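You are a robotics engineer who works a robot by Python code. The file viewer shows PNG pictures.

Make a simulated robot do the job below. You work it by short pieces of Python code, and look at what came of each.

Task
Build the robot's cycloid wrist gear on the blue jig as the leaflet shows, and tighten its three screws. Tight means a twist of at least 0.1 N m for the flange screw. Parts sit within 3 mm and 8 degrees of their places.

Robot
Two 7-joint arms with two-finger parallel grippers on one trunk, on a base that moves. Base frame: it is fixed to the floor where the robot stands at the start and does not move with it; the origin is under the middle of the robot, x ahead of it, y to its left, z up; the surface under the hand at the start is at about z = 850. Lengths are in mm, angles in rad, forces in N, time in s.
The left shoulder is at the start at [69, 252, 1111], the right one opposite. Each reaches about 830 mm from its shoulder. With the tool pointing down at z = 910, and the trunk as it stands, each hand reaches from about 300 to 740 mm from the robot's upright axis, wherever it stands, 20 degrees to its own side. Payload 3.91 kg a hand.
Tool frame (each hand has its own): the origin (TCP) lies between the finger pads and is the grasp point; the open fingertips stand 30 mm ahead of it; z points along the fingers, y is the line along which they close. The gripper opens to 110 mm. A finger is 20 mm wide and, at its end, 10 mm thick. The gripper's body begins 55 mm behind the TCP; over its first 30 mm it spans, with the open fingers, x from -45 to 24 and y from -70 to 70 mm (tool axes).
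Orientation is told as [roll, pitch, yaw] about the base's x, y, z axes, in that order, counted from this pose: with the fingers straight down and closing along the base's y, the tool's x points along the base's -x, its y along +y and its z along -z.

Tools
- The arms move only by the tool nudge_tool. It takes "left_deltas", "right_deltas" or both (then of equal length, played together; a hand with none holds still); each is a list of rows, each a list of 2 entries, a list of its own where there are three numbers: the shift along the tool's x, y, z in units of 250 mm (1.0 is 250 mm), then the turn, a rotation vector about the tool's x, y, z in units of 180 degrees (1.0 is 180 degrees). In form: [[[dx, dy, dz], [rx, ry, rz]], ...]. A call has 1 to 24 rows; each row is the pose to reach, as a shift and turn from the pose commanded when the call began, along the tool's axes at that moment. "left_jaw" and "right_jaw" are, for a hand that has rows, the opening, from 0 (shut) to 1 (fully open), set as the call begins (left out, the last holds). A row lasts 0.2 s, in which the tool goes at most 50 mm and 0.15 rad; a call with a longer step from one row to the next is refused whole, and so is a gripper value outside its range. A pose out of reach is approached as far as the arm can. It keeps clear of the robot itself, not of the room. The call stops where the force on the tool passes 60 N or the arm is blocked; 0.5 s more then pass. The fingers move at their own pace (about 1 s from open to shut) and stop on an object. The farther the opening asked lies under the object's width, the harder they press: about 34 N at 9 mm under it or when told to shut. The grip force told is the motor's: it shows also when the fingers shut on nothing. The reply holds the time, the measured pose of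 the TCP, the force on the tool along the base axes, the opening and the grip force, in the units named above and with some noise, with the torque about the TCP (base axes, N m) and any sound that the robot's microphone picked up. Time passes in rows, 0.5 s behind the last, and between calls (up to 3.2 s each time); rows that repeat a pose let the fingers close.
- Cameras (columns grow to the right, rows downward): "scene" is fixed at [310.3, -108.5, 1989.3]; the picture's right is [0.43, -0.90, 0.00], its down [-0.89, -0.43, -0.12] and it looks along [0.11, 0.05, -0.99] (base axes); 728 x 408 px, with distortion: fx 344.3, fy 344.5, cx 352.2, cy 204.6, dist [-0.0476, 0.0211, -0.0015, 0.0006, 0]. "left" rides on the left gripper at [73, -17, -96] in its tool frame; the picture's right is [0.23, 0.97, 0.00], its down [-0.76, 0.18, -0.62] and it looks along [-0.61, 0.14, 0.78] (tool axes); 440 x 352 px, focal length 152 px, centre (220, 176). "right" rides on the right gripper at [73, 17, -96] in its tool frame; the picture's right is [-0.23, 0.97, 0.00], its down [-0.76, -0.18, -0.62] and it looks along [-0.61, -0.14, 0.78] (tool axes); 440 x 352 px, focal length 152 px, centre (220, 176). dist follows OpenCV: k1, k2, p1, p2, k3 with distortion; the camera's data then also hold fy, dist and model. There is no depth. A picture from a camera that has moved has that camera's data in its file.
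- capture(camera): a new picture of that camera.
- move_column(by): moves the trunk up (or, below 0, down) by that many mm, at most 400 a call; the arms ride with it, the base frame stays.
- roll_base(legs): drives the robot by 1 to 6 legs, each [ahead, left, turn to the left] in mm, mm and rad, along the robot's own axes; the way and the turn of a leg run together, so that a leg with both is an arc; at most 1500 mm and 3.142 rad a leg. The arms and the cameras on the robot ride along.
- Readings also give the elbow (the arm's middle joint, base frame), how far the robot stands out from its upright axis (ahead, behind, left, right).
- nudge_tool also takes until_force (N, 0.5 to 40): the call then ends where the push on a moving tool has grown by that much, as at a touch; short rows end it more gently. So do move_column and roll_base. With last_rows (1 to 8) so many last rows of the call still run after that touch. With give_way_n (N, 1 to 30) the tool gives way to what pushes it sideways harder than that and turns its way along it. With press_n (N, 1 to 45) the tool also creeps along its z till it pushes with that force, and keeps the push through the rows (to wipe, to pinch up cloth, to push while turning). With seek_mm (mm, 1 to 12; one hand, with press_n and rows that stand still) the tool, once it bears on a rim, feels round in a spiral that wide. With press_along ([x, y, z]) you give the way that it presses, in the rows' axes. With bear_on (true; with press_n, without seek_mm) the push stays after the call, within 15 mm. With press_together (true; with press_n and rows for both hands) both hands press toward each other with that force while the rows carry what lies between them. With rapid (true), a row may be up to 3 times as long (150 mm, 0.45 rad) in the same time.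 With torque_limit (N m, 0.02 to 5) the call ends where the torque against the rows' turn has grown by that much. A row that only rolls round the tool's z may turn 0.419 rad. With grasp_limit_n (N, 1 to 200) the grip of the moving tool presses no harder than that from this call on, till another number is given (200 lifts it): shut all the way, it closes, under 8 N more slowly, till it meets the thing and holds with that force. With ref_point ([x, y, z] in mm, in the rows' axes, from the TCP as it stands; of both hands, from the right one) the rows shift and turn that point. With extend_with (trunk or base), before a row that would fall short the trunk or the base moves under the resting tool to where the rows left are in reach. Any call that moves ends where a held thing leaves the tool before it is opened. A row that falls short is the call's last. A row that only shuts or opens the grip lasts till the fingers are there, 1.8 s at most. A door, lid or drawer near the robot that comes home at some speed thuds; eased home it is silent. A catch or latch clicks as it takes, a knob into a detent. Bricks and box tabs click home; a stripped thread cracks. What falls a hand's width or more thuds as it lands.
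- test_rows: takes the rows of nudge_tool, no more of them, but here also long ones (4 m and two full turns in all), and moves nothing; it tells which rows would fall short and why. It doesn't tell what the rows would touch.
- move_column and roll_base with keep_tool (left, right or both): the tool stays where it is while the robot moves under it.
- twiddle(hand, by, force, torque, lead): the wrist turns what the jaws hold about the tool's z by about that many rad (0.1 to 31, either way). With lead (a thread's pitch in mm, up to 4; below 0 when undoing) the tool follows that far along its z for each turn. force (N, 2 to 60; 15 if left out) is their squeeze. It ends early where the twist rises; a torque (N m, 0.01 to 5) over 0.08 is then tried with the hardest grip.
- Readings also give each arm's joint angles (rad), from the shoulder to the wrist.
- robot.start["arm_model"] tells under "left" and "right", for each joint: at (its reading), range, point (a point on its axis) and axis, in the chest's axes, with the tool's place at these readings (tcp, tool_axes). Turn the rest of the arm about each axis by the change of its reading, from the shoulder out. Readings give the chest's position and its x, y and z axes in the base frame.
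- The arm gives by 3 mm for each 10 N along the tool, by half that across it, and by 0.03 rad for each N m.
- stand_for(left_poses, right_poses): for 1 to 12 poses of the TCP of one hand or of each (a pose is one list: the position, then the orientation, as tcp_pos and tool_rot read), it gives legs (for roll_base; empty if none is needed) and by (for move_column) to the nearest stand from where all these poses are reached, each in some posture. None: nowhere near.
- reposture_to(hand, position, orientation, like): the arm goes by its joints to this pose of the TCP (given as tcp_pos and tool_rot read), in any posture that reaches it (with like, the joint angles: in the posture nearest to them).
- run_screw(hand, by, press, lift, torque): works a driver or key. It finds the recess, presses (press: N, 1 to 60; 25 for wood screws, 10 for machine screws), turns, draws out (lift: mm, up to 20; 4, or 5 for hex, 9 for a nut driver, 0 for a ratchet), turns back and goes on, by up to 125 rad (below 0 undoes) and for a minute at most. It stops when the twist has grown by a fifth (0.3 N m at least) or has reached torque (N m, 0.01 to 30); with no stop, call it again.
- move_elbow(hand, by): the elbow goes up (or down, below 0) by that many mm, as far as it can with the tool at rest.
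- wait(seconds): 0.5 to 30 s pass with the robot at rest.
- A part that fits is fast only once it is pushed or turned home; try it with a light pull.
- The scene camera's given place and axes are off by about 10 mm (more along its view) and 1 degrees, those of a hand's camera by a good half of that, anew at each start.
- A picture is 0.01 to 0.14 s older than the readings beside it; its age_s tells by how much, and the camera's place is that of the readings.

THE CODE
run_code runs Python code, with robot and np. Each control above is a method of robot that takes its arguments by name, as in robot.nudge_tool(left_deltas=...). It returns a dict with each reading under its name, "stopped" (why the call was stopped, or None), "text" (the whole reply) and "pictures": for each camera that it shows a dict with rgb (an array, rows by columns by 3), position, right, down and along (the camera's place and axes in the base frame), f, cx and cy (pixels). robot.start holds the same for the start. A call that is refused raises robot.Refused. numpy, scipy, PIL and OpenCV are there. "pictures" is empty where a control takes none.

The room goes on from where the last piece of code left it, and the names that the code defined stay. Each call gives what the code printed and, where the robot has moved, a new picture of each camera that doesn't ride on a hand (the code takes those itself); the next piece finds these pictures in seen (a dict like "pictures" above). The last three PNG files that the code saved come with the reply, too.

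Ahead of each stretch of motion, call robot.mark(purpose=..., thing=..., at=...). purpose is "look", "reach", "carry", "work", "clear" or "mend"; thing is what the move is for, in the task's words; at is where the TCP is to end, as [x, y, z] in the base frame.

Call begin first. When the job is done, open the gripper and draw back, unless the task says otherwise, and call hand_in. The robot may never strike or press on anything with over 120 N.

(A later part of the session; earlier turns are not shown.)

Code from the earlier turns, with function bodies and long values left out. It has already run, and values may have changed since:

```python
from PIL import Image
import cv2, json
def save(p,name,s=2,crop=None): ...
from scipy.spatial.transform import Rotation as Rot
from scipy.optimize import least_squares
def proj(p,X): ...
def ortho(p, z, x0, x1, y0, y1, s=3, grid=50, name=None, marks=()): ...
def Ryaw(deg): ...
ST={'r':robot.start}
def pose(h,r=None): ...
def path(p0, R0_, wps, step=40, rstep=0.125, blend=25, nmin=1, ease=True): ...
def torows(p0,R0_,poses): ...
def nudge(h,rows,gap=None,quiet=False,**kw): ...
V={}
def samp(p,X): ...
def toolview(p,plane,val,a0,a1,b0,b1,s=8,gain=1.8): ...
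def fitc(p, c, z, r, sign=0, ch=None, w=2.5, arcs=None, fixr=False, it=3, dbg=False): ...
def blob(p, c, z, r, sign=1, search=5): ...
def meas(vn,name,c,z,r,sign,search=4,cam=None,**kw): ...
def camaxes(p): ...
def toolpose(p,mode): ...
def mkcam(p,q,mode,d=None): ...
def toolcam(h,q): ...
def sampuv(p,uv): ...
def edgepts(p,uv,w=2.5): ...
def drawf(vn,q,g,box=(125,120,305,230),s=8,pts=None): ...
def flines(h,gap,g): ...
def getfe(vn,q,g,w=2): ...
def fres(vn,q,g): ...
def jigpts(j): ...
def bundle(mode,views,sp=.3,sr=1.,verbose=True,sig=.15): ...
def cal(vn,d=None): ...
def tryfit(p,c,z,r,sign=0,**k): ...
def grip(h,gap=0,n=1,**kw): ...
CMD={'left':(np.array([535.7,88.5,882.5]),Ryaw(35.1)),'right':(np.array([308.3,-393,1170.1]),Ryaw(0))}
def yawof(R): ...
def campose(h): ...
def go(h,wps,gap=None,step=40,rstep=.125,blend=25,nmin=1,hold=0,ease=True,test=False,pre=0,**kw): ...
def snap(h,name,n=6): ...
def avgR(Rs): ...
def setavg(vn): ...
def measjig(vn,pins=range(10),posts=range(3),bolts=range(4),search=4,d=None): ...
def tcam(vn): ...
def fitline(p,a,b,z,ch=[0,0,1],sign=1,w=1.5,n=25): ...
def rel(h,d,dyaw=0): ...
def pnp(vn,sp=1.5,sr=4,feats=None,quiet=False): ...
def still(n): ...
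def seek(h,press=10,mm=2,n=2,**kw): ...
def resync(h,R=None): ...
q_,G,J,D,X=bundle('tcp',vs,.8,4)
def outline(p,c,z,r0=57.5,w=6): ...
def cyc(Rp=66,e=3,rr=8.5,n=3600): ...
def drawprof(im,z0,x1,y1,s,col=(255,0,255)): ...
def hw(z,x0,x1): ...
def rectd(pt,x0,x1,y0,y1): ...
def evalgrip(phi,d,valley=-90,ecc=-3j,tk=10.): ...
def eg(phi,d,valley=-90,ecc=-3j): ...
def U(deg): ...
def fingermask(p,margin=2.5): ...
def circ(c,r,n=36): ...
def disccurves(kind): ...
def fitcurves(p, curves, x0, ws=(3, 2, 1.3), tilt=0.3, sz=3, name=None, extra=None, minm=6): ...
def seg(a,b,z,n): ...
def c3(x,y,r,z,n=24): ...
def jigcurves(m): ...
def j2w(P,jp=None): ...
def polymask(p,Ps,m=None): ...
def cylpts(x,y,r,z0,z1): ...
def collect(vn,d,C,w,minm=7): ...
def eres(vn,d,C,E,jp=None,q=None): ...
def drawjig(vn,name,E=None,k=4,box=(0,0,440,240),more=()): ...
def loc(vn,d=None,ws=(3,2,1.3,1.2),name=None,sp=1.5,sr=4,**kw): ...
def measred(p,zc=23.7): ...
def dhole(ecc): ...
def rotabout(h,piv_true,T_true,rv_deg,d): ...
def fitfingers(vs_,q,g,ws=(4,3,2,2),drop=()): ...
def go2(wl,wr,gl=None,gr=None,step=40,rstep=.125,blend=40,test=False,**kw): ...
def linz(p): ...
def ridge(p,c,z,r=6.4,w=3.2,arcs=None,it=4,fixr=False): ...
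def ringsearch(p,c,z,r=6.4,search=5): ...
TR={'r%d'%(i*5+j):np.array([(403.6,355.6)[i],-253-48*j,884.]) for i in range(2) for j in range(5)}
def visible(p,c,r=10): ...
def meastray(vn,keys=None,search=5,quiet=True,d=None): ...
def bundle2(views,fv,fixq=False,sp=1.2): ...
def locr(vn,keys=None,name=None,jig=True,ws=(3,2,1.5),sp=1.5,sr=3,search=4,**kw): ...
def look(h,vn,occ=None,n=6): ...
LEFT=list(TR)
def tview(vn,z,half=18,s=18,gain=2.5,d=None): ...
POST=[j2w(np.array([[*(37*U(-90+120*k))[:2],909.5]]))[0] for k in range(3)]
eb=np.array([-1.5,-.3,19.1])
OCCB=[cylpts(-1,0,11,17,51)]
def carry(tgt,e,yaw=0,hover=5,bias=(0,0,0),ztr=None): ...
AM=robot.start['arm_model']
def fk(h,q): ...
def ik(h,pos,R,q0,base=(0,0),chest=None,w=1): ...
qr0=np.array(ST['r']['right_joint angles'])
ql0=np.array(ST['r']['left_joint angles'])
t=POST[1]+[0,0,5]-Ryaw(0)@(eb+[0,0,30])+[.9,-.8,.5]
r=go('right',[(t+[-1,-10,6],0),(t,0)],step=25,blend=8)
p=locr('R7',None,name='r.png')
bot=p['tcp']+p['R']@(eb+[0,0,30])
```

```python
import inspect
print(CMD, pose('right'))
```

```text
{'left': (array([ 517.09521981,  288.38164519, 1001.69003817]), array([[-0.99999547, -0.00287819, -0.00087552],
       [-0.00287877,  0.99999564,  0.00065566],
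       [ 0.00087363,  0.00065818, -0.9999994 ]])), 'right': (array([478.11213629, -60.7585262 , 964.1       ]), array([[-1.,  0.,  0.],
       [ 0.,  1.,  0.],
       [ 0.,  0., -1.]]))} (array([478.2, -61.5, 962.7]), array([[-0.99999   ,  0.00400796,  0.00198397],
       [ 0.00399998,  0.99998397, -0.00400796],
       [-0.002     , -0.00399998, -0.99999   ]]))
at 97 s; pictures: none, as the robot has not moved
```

```python
robot.mark(purpose='carry',thing='bush',at=[POST[1][0],POST[1][1],929])
r=go('right',[(rel('right',[-1.7,2.0,-2.0])[0],None)],nmin=2)
look('right','R8',OCCB)
p=locr('R8',keys=None,name='a.png')
bot=p['tcp']+p['R']@(eb+[0,0,30])
print('bottom to go',(POST[1]-bot).round(2), POST)
save(V['R8'],'b.png',3)
```

```text
t 97.2 stop: None | right [476.9, -58.3, 963.2] [-0.23 -0.11 -0.23] F [0.5, 0.0, -0.3] T [0.0, -0.01, 0.0] gap 16.6 gf 34.0
   > right joints allow a turn about the tool's z of: [5.061, -0.873]
R8 cmd [476.4 -58.8 962.1] yaw -0.0 | read-cmd [0.5 0.5 1.1] [-0.23 -0.11 -0.23] | cam-cmd [ 0.5 -0.4 -0.1] [-0.16 -0.12 -0.16]
R8 loc [-0.4 -0.6 -0.3  0.8  0.9 -1.2] edges 478 pts 0 med 0.59 | tcp [476.52 -59.36 962.32] yaw -0.27 true-cmd [ 0.11 -0.6   0.22]
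bottom to go [ 0.64 -0.47 -3.73] [array([ 446.62296971, -115.73181155,  909.5       ]), array([478.71213629, -60.2585262 , 909.5       ]), array([414.62627865, -60.20513543, 909.5       ])]
at 97 s; pictures: scene, a.png, b.png
```

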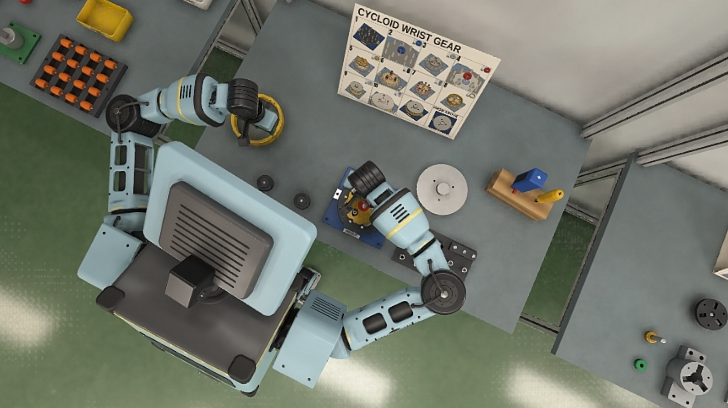

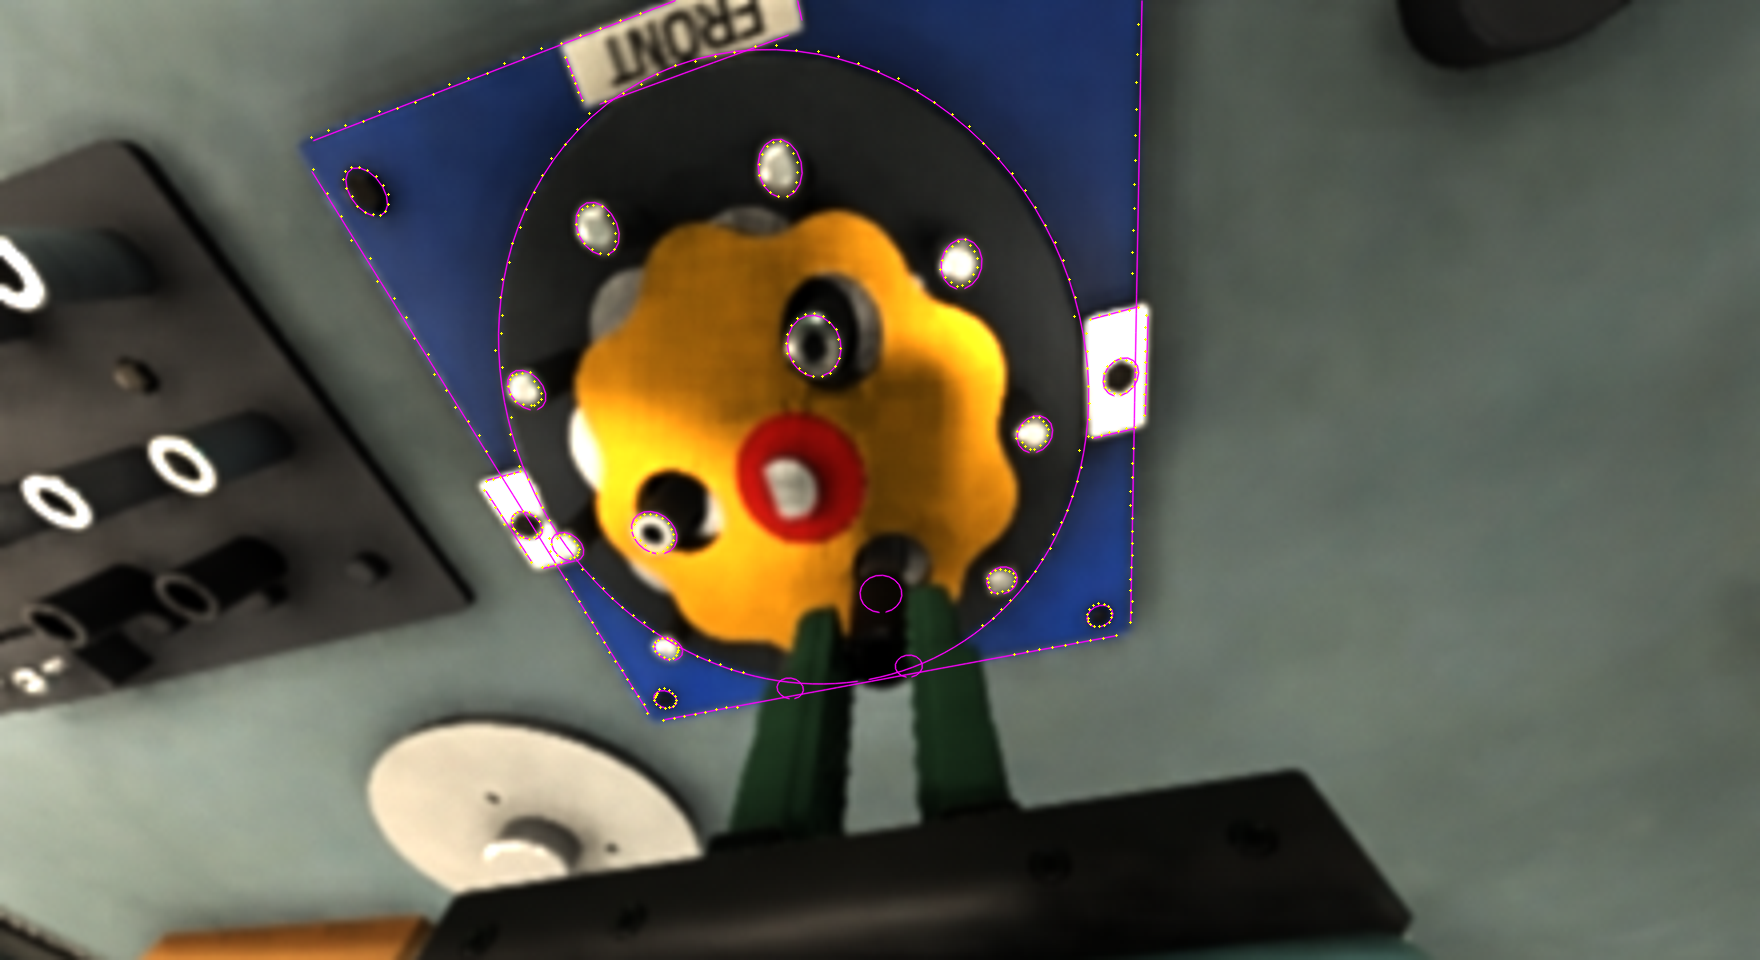

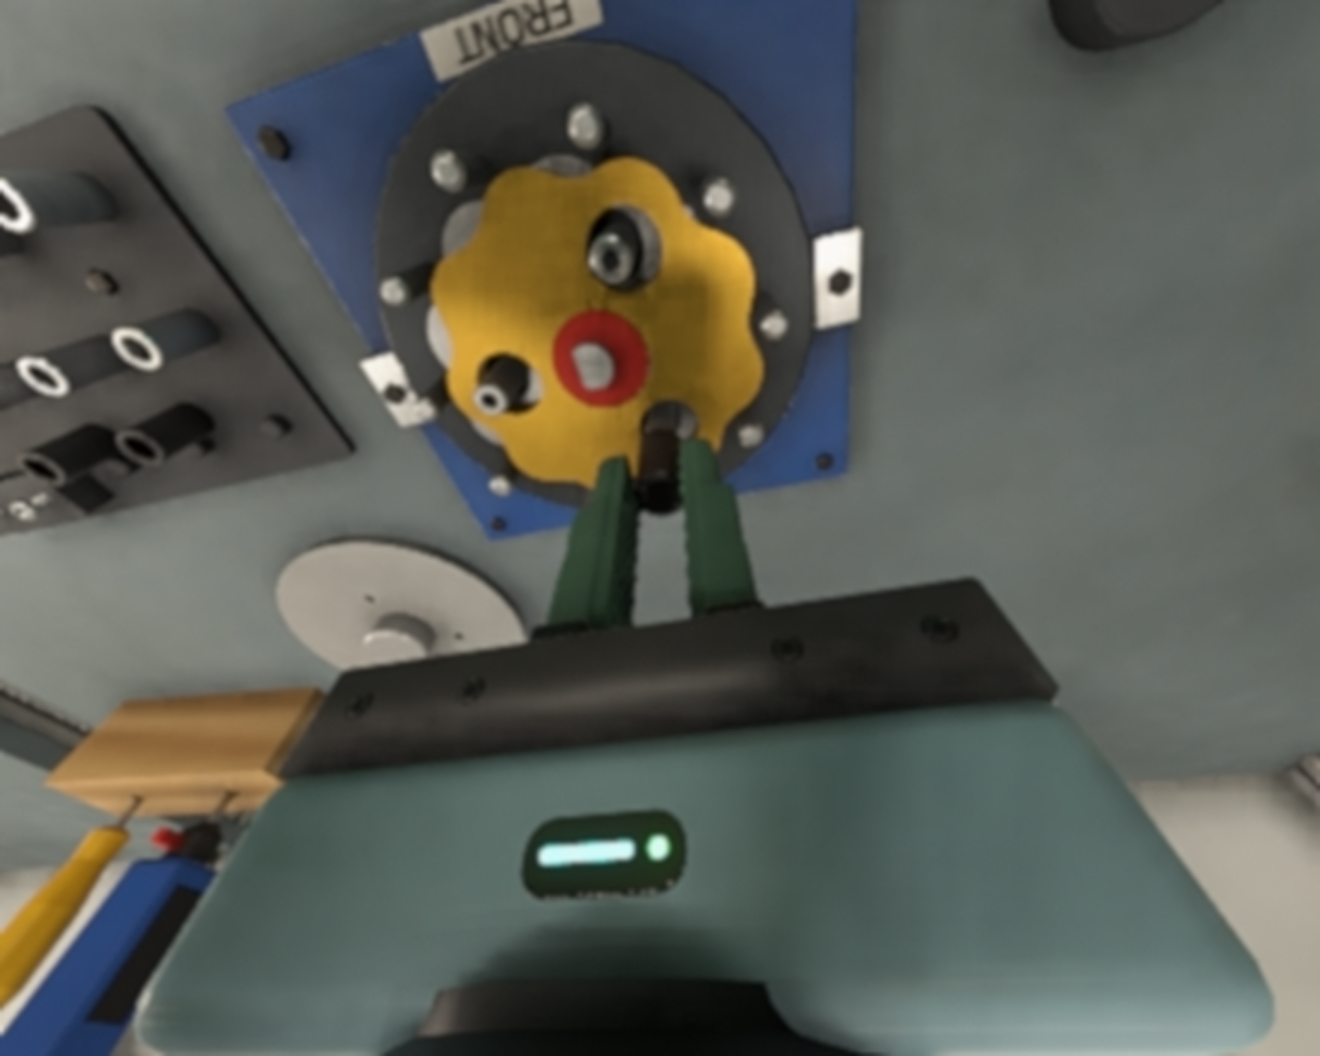

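```python
robot.mark(purpose='carry',thing='bush',at=[POST[1][0],POST[1][1],929])
c=CMD['right'][0]
r=go('right',[(c+[0.5,-0.4,-1.5],None),(c+[0.5,-0.4,-12],None)],step=2.2,blend=0,ease=False,until_force=5)
print(r['text'][:600])
```

```text
t 98.7 stop: None | right [476.1, -58.7, 949.5] [-0.4  -0.06 -0.29] F [0.5, -1.6, -0.1] T [-0.12, -0.03, 0.01] gap 16.6 gf 34.3
   > right joints allow a turn about the tool's z of: [5.061, -0.873]
time_s: 98.7
left_tcp_pos: [517.1, 288.5, 1000.7]
left_tool_rot: [0.002, 0.003, 0.002]
left_force: [-0.4, -0.2, 0.0]
left_wrist_torque: [-0.02, 0.0, -0.02]
left_finger_gap: 40.1
left_gripper_force: 0.0
left_joint angles: [2.115, 0.576, -1.381, 1.707, 1.634, -1.777, 1.147]
left_elbow: [364.0, 552.5, 1127.3]
right_tcp_pos: [476.1, -58.7, 949.5]
right_tool_rot: [-0.007, -0.001, -0.005]
right_force: [0.5, -1.6, -0.1]
right_wrist_torque: [-0.12, -0.03, 0.01]
right_finger_gap: 16.6
right_gripper_force: 34.3
right_joint angles: [-0.82, 2.368, 1.353, 1.941, -1.428, 1.471, -2.0]
right_elbow: [319.6, -3
at 99 s; pictures: scene
```

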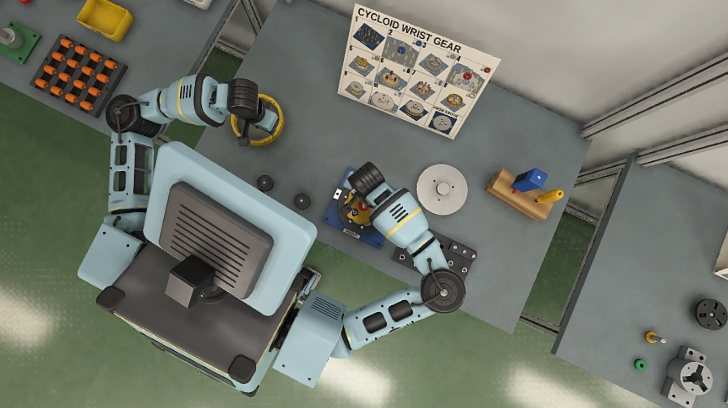

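```python
c=CMD['right'][0]
r=go('right',[(np.r_[c[0],c[1]-0.3,928.0],None)],step=3,blend=0,ease=False,until_force=6)
look('right','R9',OCCB)
p=locr('R9',keys=None)
save(V['R9'],'b.png',6,crop=(150,80,290,200))
```

```text
t 100.7 stop: None | right [475.0, -59.5, 927.3] [-0.17 -0.06 -0.23] F [0.5, -0.5, 0.2] T [-0.04, -0.01, 0.0] gap 16.6 gf 34.3
   > right joints allow a turn about the tool's z of: [5.061, -0.873]
R9 cmd [476.9 -59.5 928. ] yaw -0.0 | read-cmd [-1.9 -0.  -0.7] [-0.17 -0.06 -0.23] | cam-cmd [-0.  -2.3  0.5] [-0.15 -0.06 -0.11]
R9 loc [ 0.4  0.4 -0.1  2.4 -0.9 -0.5] edges 461 pts 0 med 0.54 | tcp [476.36 -60.22 927.78] yaw -0.20 true-cmd [-0.55 -0.76 -0.22]
at 101 s; pictures: scene, b.png
```

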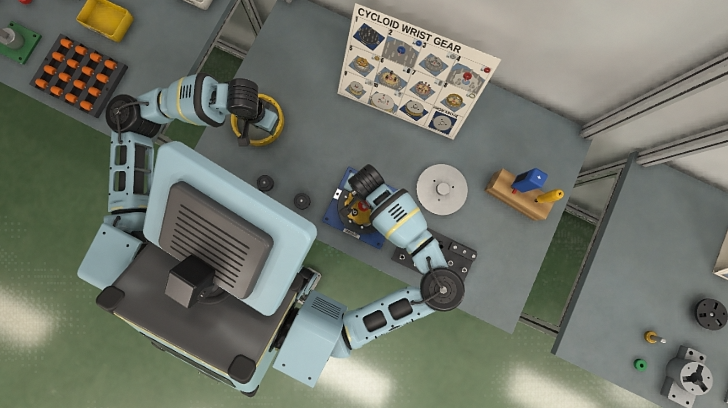

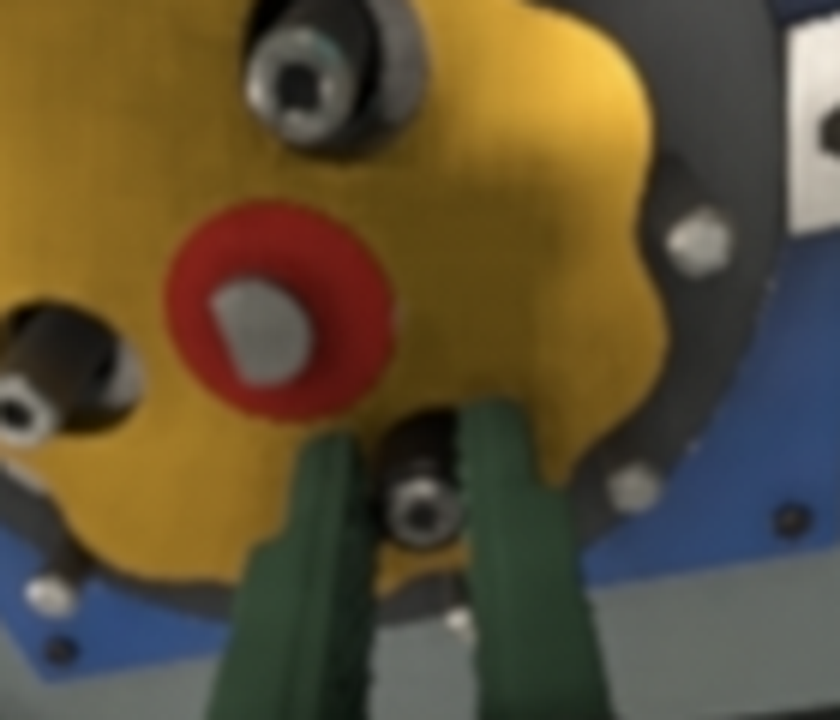

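```python
def tohover(key,yaw=0,gap=28,zh=924,ztr=955,e=(-1.5,-0.3,19.1),bias=(0,0,0),pre=1,zup=945):
    R=Ryaw(yaw);t=np.array(TR[key],float)-R@np.array(e)+bias;t[2]=zh;c0=CMD['right'][0]
    dxy=(t-c0)*[1,1,0];u=dxy/np.linalg.norm(dxy)
    return go('right',[(np.r_[c0[:2],zup],None),(np.r_[(c0+u*40)[:2],ztr],None),(np.r_[(t-u*25)[:2],ztr-8],yaw),(t,yaw)],gap=gap,blend=14,pre=pre)
robot.mark(purpose='reach',thing='second bush',at=[TR['b1'][0],TR['b1'][1],904.5])
r=tohover('b1',zup=948,ztr=958)
look('right','R10')
p=locr('R10',keys=LEFT,name='a.png')
print('to go',(np.array(TR['b1'])-p['R']@eb-p['tcp']).round(2))
```

```text
t 103.5 stop: None | right [435.2, -291.5, 922.3] [-0.17  0.   -0.23] F [0.1, 0.2, 0.7] T [0.01, 0.01, -0.01] gap 27.8 gf 0.0
   > right joints allow a turn about the tool's z of: [5.585, -0.349]
R10 cmd [ 437.4 -292.1  924. ] yaw -0.0 | read-cmd [-2.2  0.6 -1.7] [-0.17  0.   -0.23] | cam-cmd [-0.3 -1.8 -3. ] [-0.12 -0.07 -0.08]
R10 loc [-0.2  0.2  0.4  0.7  0.4 -1.5] edges 239 pts 12 med 0.50 | tcp [ 435.96 -292.48  922.04] yaw -0.24 true-cmd [-1.42 -0.4  -1.96]
to go [  1.41   0.45 -17.47]
at 104 s; pictures: scene, a.png
```

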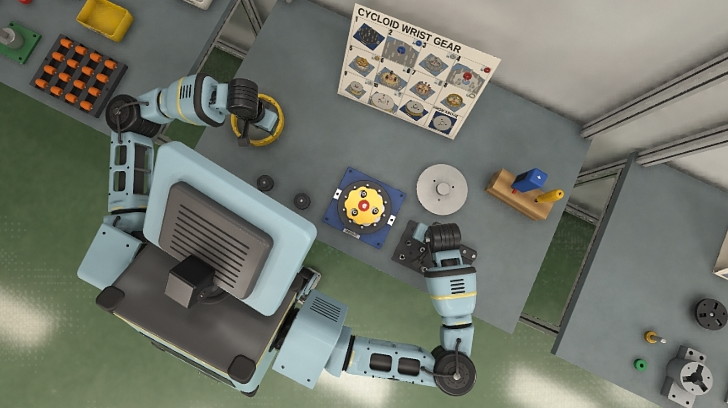

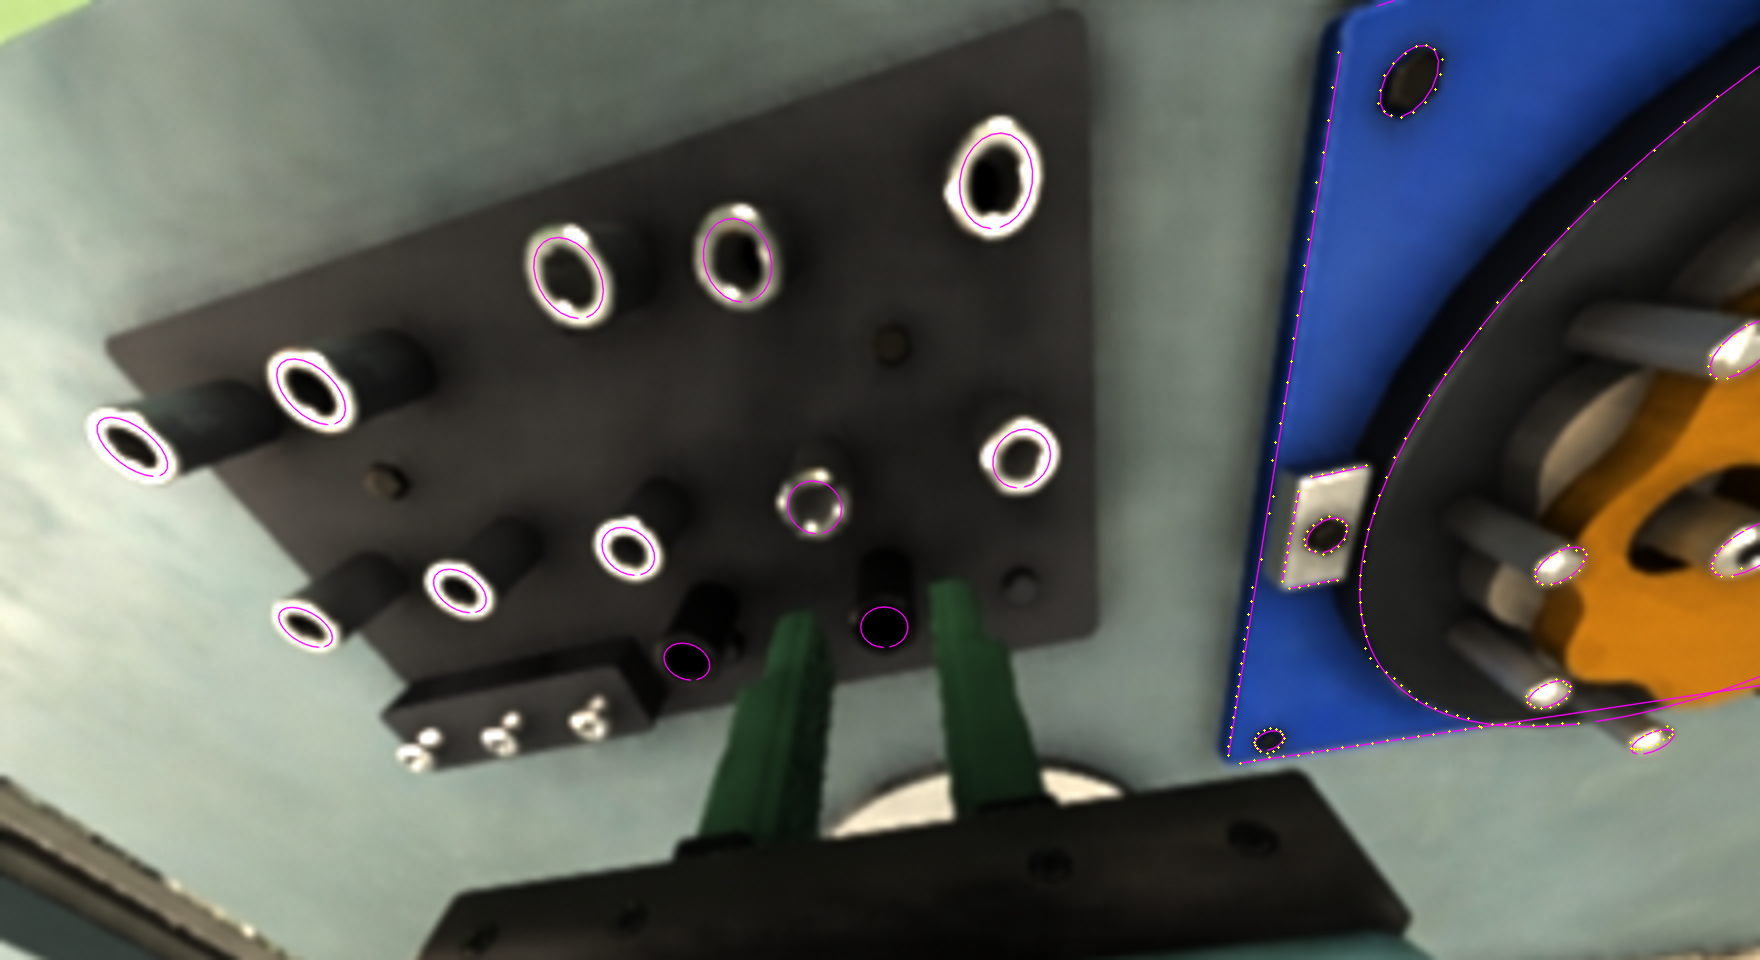

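```python
def pickup(key,p,e=(-1.5,-0.3,19.1),vn=None,frac=1.0):
    d=np.array(TR[key],float)-p['R']@np.array(e)-p['tcp'];c=CMD['right'][0]
    d[:2]*=frac
    r=go('right',[(c+[d[0],d[1],d[2]*.3],None),(c+d,None)],step=12,blend=0)
    r=grip('right')
    return r
pickup('b1',p)
look('right','R11',OCCB)
LEFT.remove('b1')
p=locr('R11',keys=LEFT,name='a.png')
e1=p['R'].T@(np.array(TR['b1'])-p['tcp']);print('e',e1.round(2))
save(V['R11'],'b.png',8,crop=(170,110,270,200))
```

```text
t 104.6 stop: None | right [438.1, -291.6, 906.6] [-0.17  0.   -0.23] F [-0.1, -0.2, 0.0] T [-0.02, -0.02, -0.02] gap 27.8 gf 0.1
   > right joints allow a turn about the tool's z of: [5.585, -0.349]
t 105.1 stop: None | right [438.1, -291.6, 906.4] [-0.17  0.   -0.23] F [-0.1, -0.1, 1.0] T [0.02, 0.01, 0.01] gap 16.5 gf 34.4
   > right joints allow a turn about the tool's z of: [5.585, -0.349]
R11 cmd [ 438.8 -291.6  906.5] yaw -0.0 | read-cmd [-0.7  0.  -0.1] [-0.17  0.   -0.23] | cam-cmd [ 1.6 -2.1 -0.6] [-0.12 -0.05  0.01]
R11 loc [-1.   0.5 -0.4  1.  -0.5 -1.6] edges 177 pts 10 med 0.56 | tcp [ 438.25 -292.16  905.72] yaw -0.20 true-cmd [-0.55 -0.54 -0.81]
e [-0.62 -0.18 20.25]
at 105 s; pictures: scene, a.png, b.png
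```

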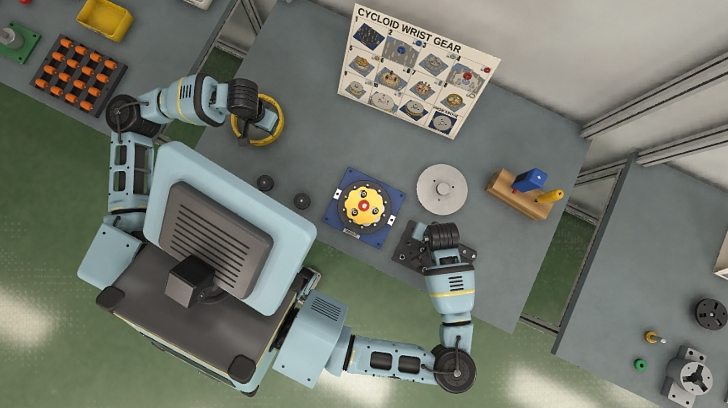

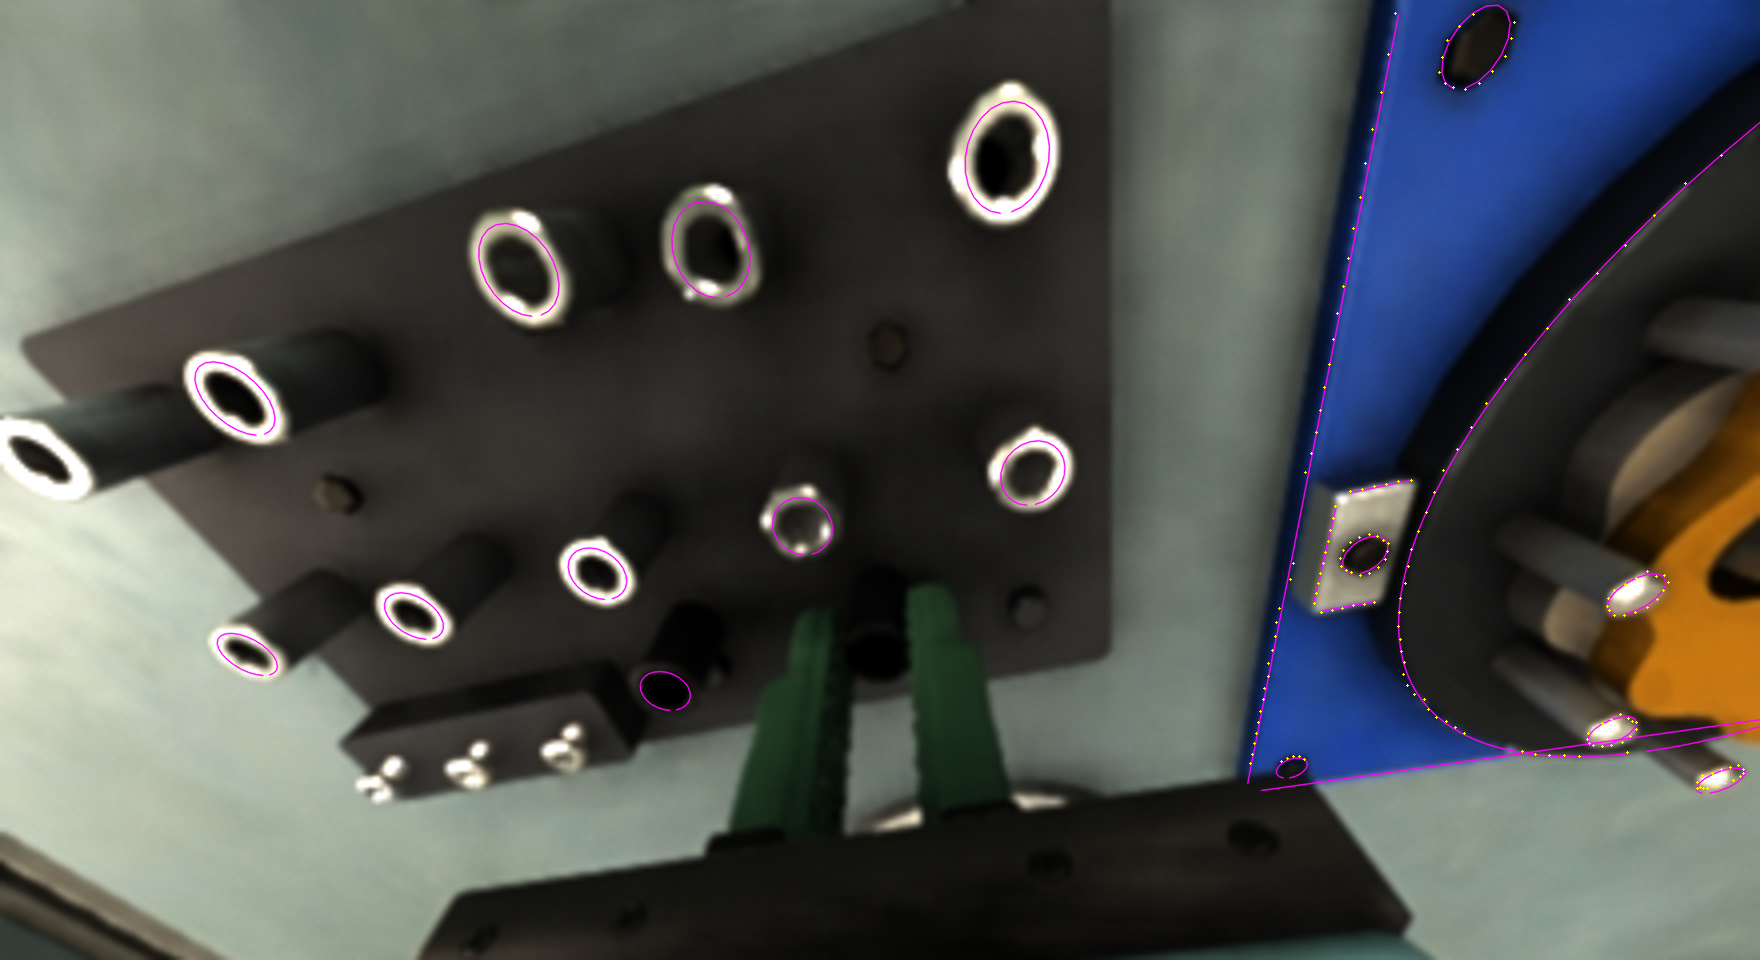

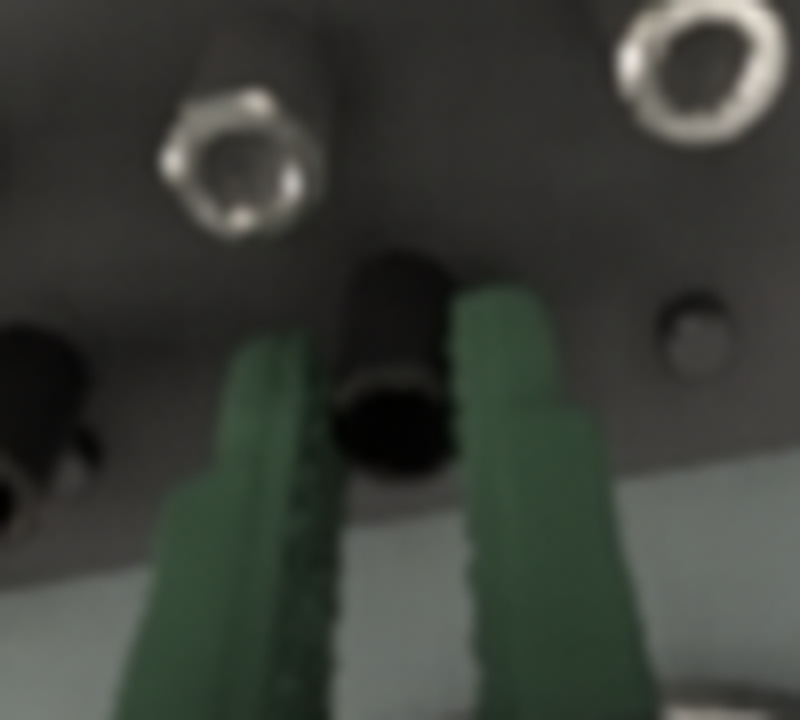

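```python
e1=np.array([-0.62,-0.3,20.25])
robot.mark(purpose='carry',thing='second bush',at=[POST[2][0],POST[2][1],929])
r=carry(POST[2],e1,hover=4,bias=(0,0.8,0.5))
look('right','R12',OCCB)
p=locr('R12',keys=None)
bot=p['tcp']+p['R']@(e1+[0,0,30])
print('bottom to go',(POST[2]-bot).round(2))
def heldpic(vn,e,r=8.6,name='b.png',tg=None,rt=6,s=10,crop=(185,120,255,185)):
    p=cal(vn,D[vn]);from PIL import Image,ImageDraw
    img=np.clip(V[vn].get('raw',V[vn]['f32']),0,255).astype(np.float32)
    x0,y0,x1,y1=crop
    im=cv2.resize(img[y0:y1,x0:x1],None,fx=s,fy=s,interpolation=cv2.INTER_CUBIC)
    im=np.clip(255*(np.clip(im,0,255)/255)**0.6,0,255).astype(np.uint8).copy()
    th=np.linspace(0,2*np.pi,40)
    def dr(P,col):
        uv=proj(p,P);uv=(uv-[x0,y0]+0.5)*s-0.5
        for q in uv: cv2.circle(im,(int(round(q[0])),int(round(q[1]))),1,col,-1)
    for dz in (0,30):
        dr(np.array([p['tcp']+p['R']@(e+[r*np.cos(t),r*np.sin(t),dz]) for t in th]),(255,0,255))
    if tg is not None: dr(np.array([tg+[rt*np.cos(t),rt*np.sin(t),0] for t in th]),(0,255,255))
    Image.fromarray(im).save(name)
heldpic('R12',e1,tg=POST[2])
print(V['R12']['f32'].max())
```

```text
t 107.3 stop: None | right [413.1, -59.8, 962.3] [-0.17  0.   -0.23] F [0.9, -0.3, 0.5] T [-0.04, 0.03, -0.03] gap 16.5 gf 34.1
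   > right joints allow a turn about the tool's z of: [5.061, -1.047]
R12 cmd [414.  -59.1 964.2] yaw -0.0 | read-cmd [-0.9 -0.7 -2. ] [-0.17  0.   -0.23] | cam-cmd [ 1.9 -4.3 -2.1] [-0.11 -0.12 -0.  ]
R12 loc [-0.1  1.  -0.  -2.7  0.4 -2.5] edges 457 pts 0 med 0.49 | tcp [414.39 -60.57 962.22] yaw -0.26 true-cmd [ 0.38 -1.46 -2.03]
bottom to go [-0.41  0.92 -2.48]
394.6585
at 107 s; pictures: scene, b.png
```

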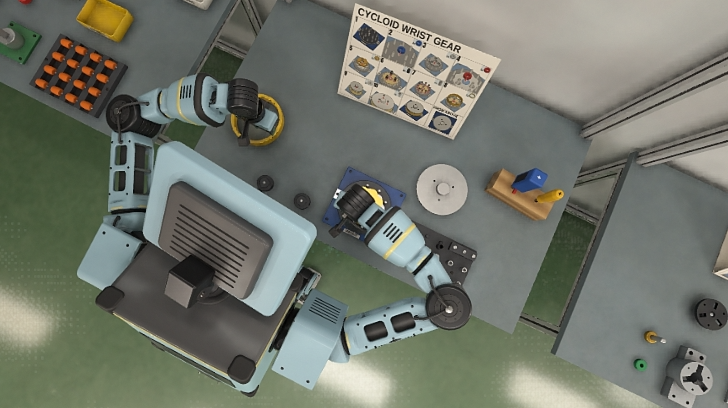

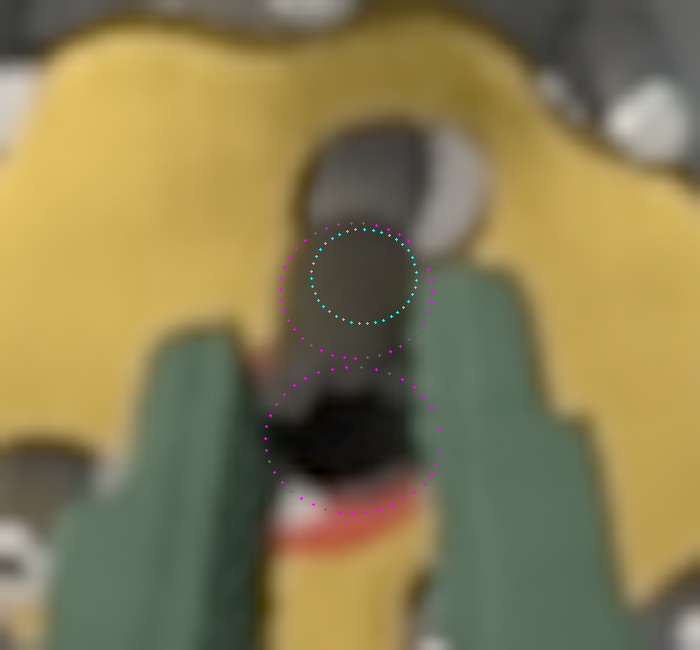

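```python
def lower(d,zend,zin=9,uf=6,frac=0.85):
    c=CMD['right'][0];xy=c[:2]+np.array(d[:2])*frac
    z1=c[2]+d[2]*0.35
    zs=[z1];z=z1
    while z>c[2]+d[2]-4: z-=2.2;zs.append(z)
    n=int(np.ceil((z-zend)/4));zs+=list(np.linspace(z,zend,n+1)[1:])
    p0,R0_=CMD['right'];ps=[(np.r_[xy,z],R0_) for z in zs]
    r=nudge('right',torows(p0,R0_,ps),until_force=uf);CMD['right']=ps[-1]
    if r['stopped']: resync('right');print('  resync',CMD['right'][0].round(1))
    return r
r=lower(POST[2]-bot,929.0)
look('right','R13',OCCB)
p=locr('R13',keys=None)
heldpic('R13',e1,tg=POST[2])
```

```text
t 110.1 stop: stopped in row 11 (right hand): the force on the tool changed by as much as was asked; the commanded pose now lies on the row's line, as far along as the tool got | right [412.4, -58.5, 934.6] [-0.29 -0.06 -0.23] F [1.8, -2.6, -0.2] T [-0.1, -0.06, 0.02] gap 16.5 gf 33.9
   > right joints allow a turn about the tool's z of: [4.887, -1.047]
   > stopped in row 11 (right hand): the force on the tool changed by as much as was asked; the commanded pose now lies on the row's line, as far along as the tool got
  resync [413.2 -59.4 934.3]
R13 cmd [413.2 -59.4 934.3] yaw -0.2 | read-cmd [-0.8  0.9  0.3] [-0.02  0.07 -0.07] | cam-cmd [ 0.8 -0.9 -0.3] [ 0.02 -0.07  0.07]
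R13 loc [ 0.3  0.4 -0.5 -0.8 -0.  -2.2] edges 439 pts 0 med 0.54 | tcp [413.47 -59.04 933.75] yaw -0.29 true-cmd [ 0.27  0.37 -0.51]
at 110 s; pictures: scene, b.png
```

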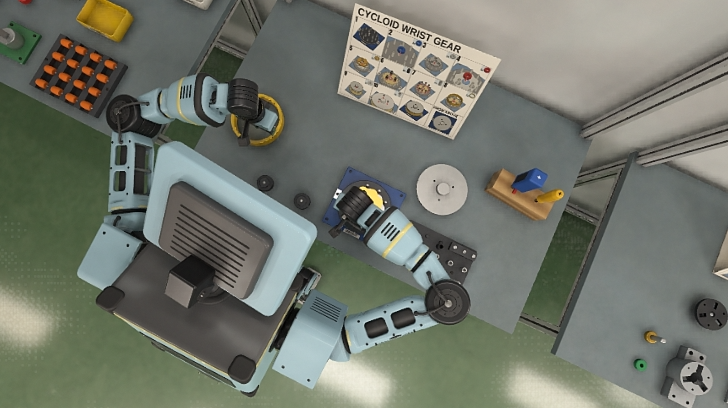

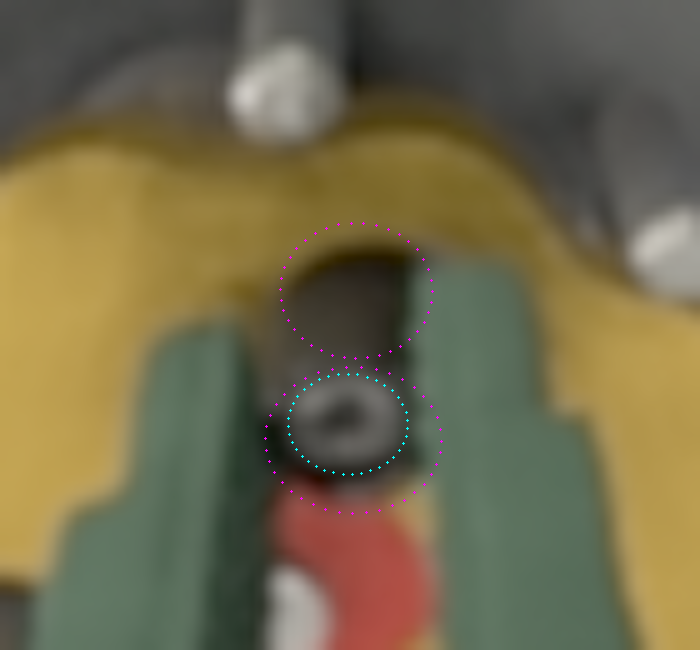

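```python
c=CMD['right'][0]
r=go('right',[(c+[0.9,-1.3,0],None),(np.r_[c[0]+0.9,c[1]-1.3,928.7],None)],step=2,blend=0,ease=False,until_force=6)
look('right','R14',OCCB)
p=locr('R14',keys=None)
heldpic('R14',e1,tg=POST[2])
```

```text
t 111.3 stop: None | right [414.3, -58.9, 928.0] [-0.17  0.   -0.23] F [-0.6, 0.2, 0.0] T [0.02, -0.01, -0.02] gap 16.5 gf 33.5
   > right joints allow a turn about the tool's z of: [4.887, -1.047]
R14 cmd [414.1 -60.7 928.7] yaw -0.2 | read-cmd [ 0.2  1.8 -0.7] [ 0.09  0.12 -0.07] | cam-cmd [-1.1 -0.5 -0.2] [0.12 0.08 0.16]
R14 loc [-0.1  0.6  0.   0.9 -0.  -2.5] edges 414 pts 0 med 0.52 | tcp [413.53 -59.46 928.3 ] yaw -0.26 true-cmd [-0.56  1.25 -0.4 ]
at 111 s; pictures: scene, b.png
```

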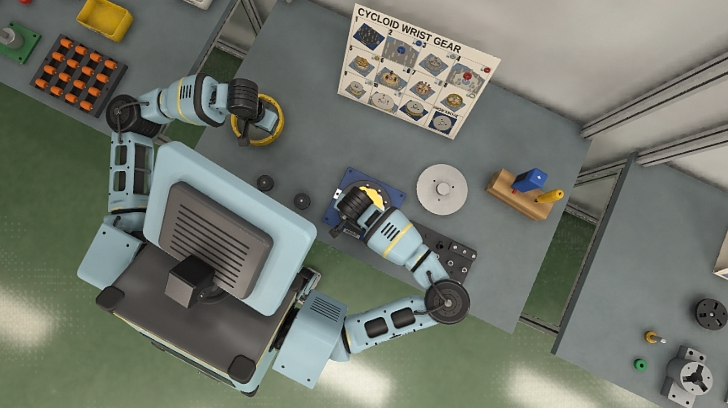

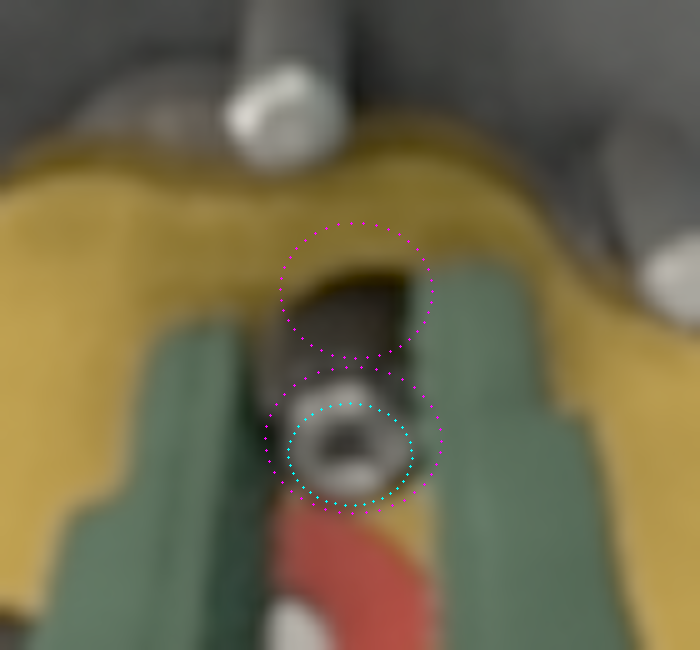

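```python
robot.mark(purpose='reach',thing='third bush',at=[TR['b2'][0],TR['b2'][1],906.5])
r=tohover('b2',gap=25,zup=948,ztr=958,bias=(1.0,0,0))
look('right','R15')
p=locr('R15',keys=LEFT,name='a.png')
eb2=np.array([-1.0,-0.3,20.6])
print('to go',(np.array(TR['b2'])-p['R']@eb2-p['tcp']).round(2))
ortho(p,874,410,500,-480,-330,7,10,'b.png')
```

```text
t 114.2 stop: None | right [436.3, -347.2, 925.2] [0.23 0.17 0.  ] F [0.4, 0.8, -0.9] T [0.01, 0.0, 0.01] gap 24.7 gf 0.0
   > right joints allow a turn about the tool's z of: [5.76, -0.175]
R15 cmd [ 436.8 -348.5  924. ] yaw -0.0 | read-cmd [-0.5  1.3  1.2] [ 0.23  0.17 -0.  ] | cam-cmd [1.3 0.2 1. ] [0.3  0.06 0.09]
R15 loc [-0.2  1.4 -0.2  3.   3.1 -2. ] edges 148 pts 10 med 0.46 | tcp [ 436.91 -346.33  924.91] yaw -0.07 true-cmd [0.15 2.17 0.91]
to go [ -0.55  -2.33 -18.83]
at 114 s; pictures: scene, a.png, b.png
```

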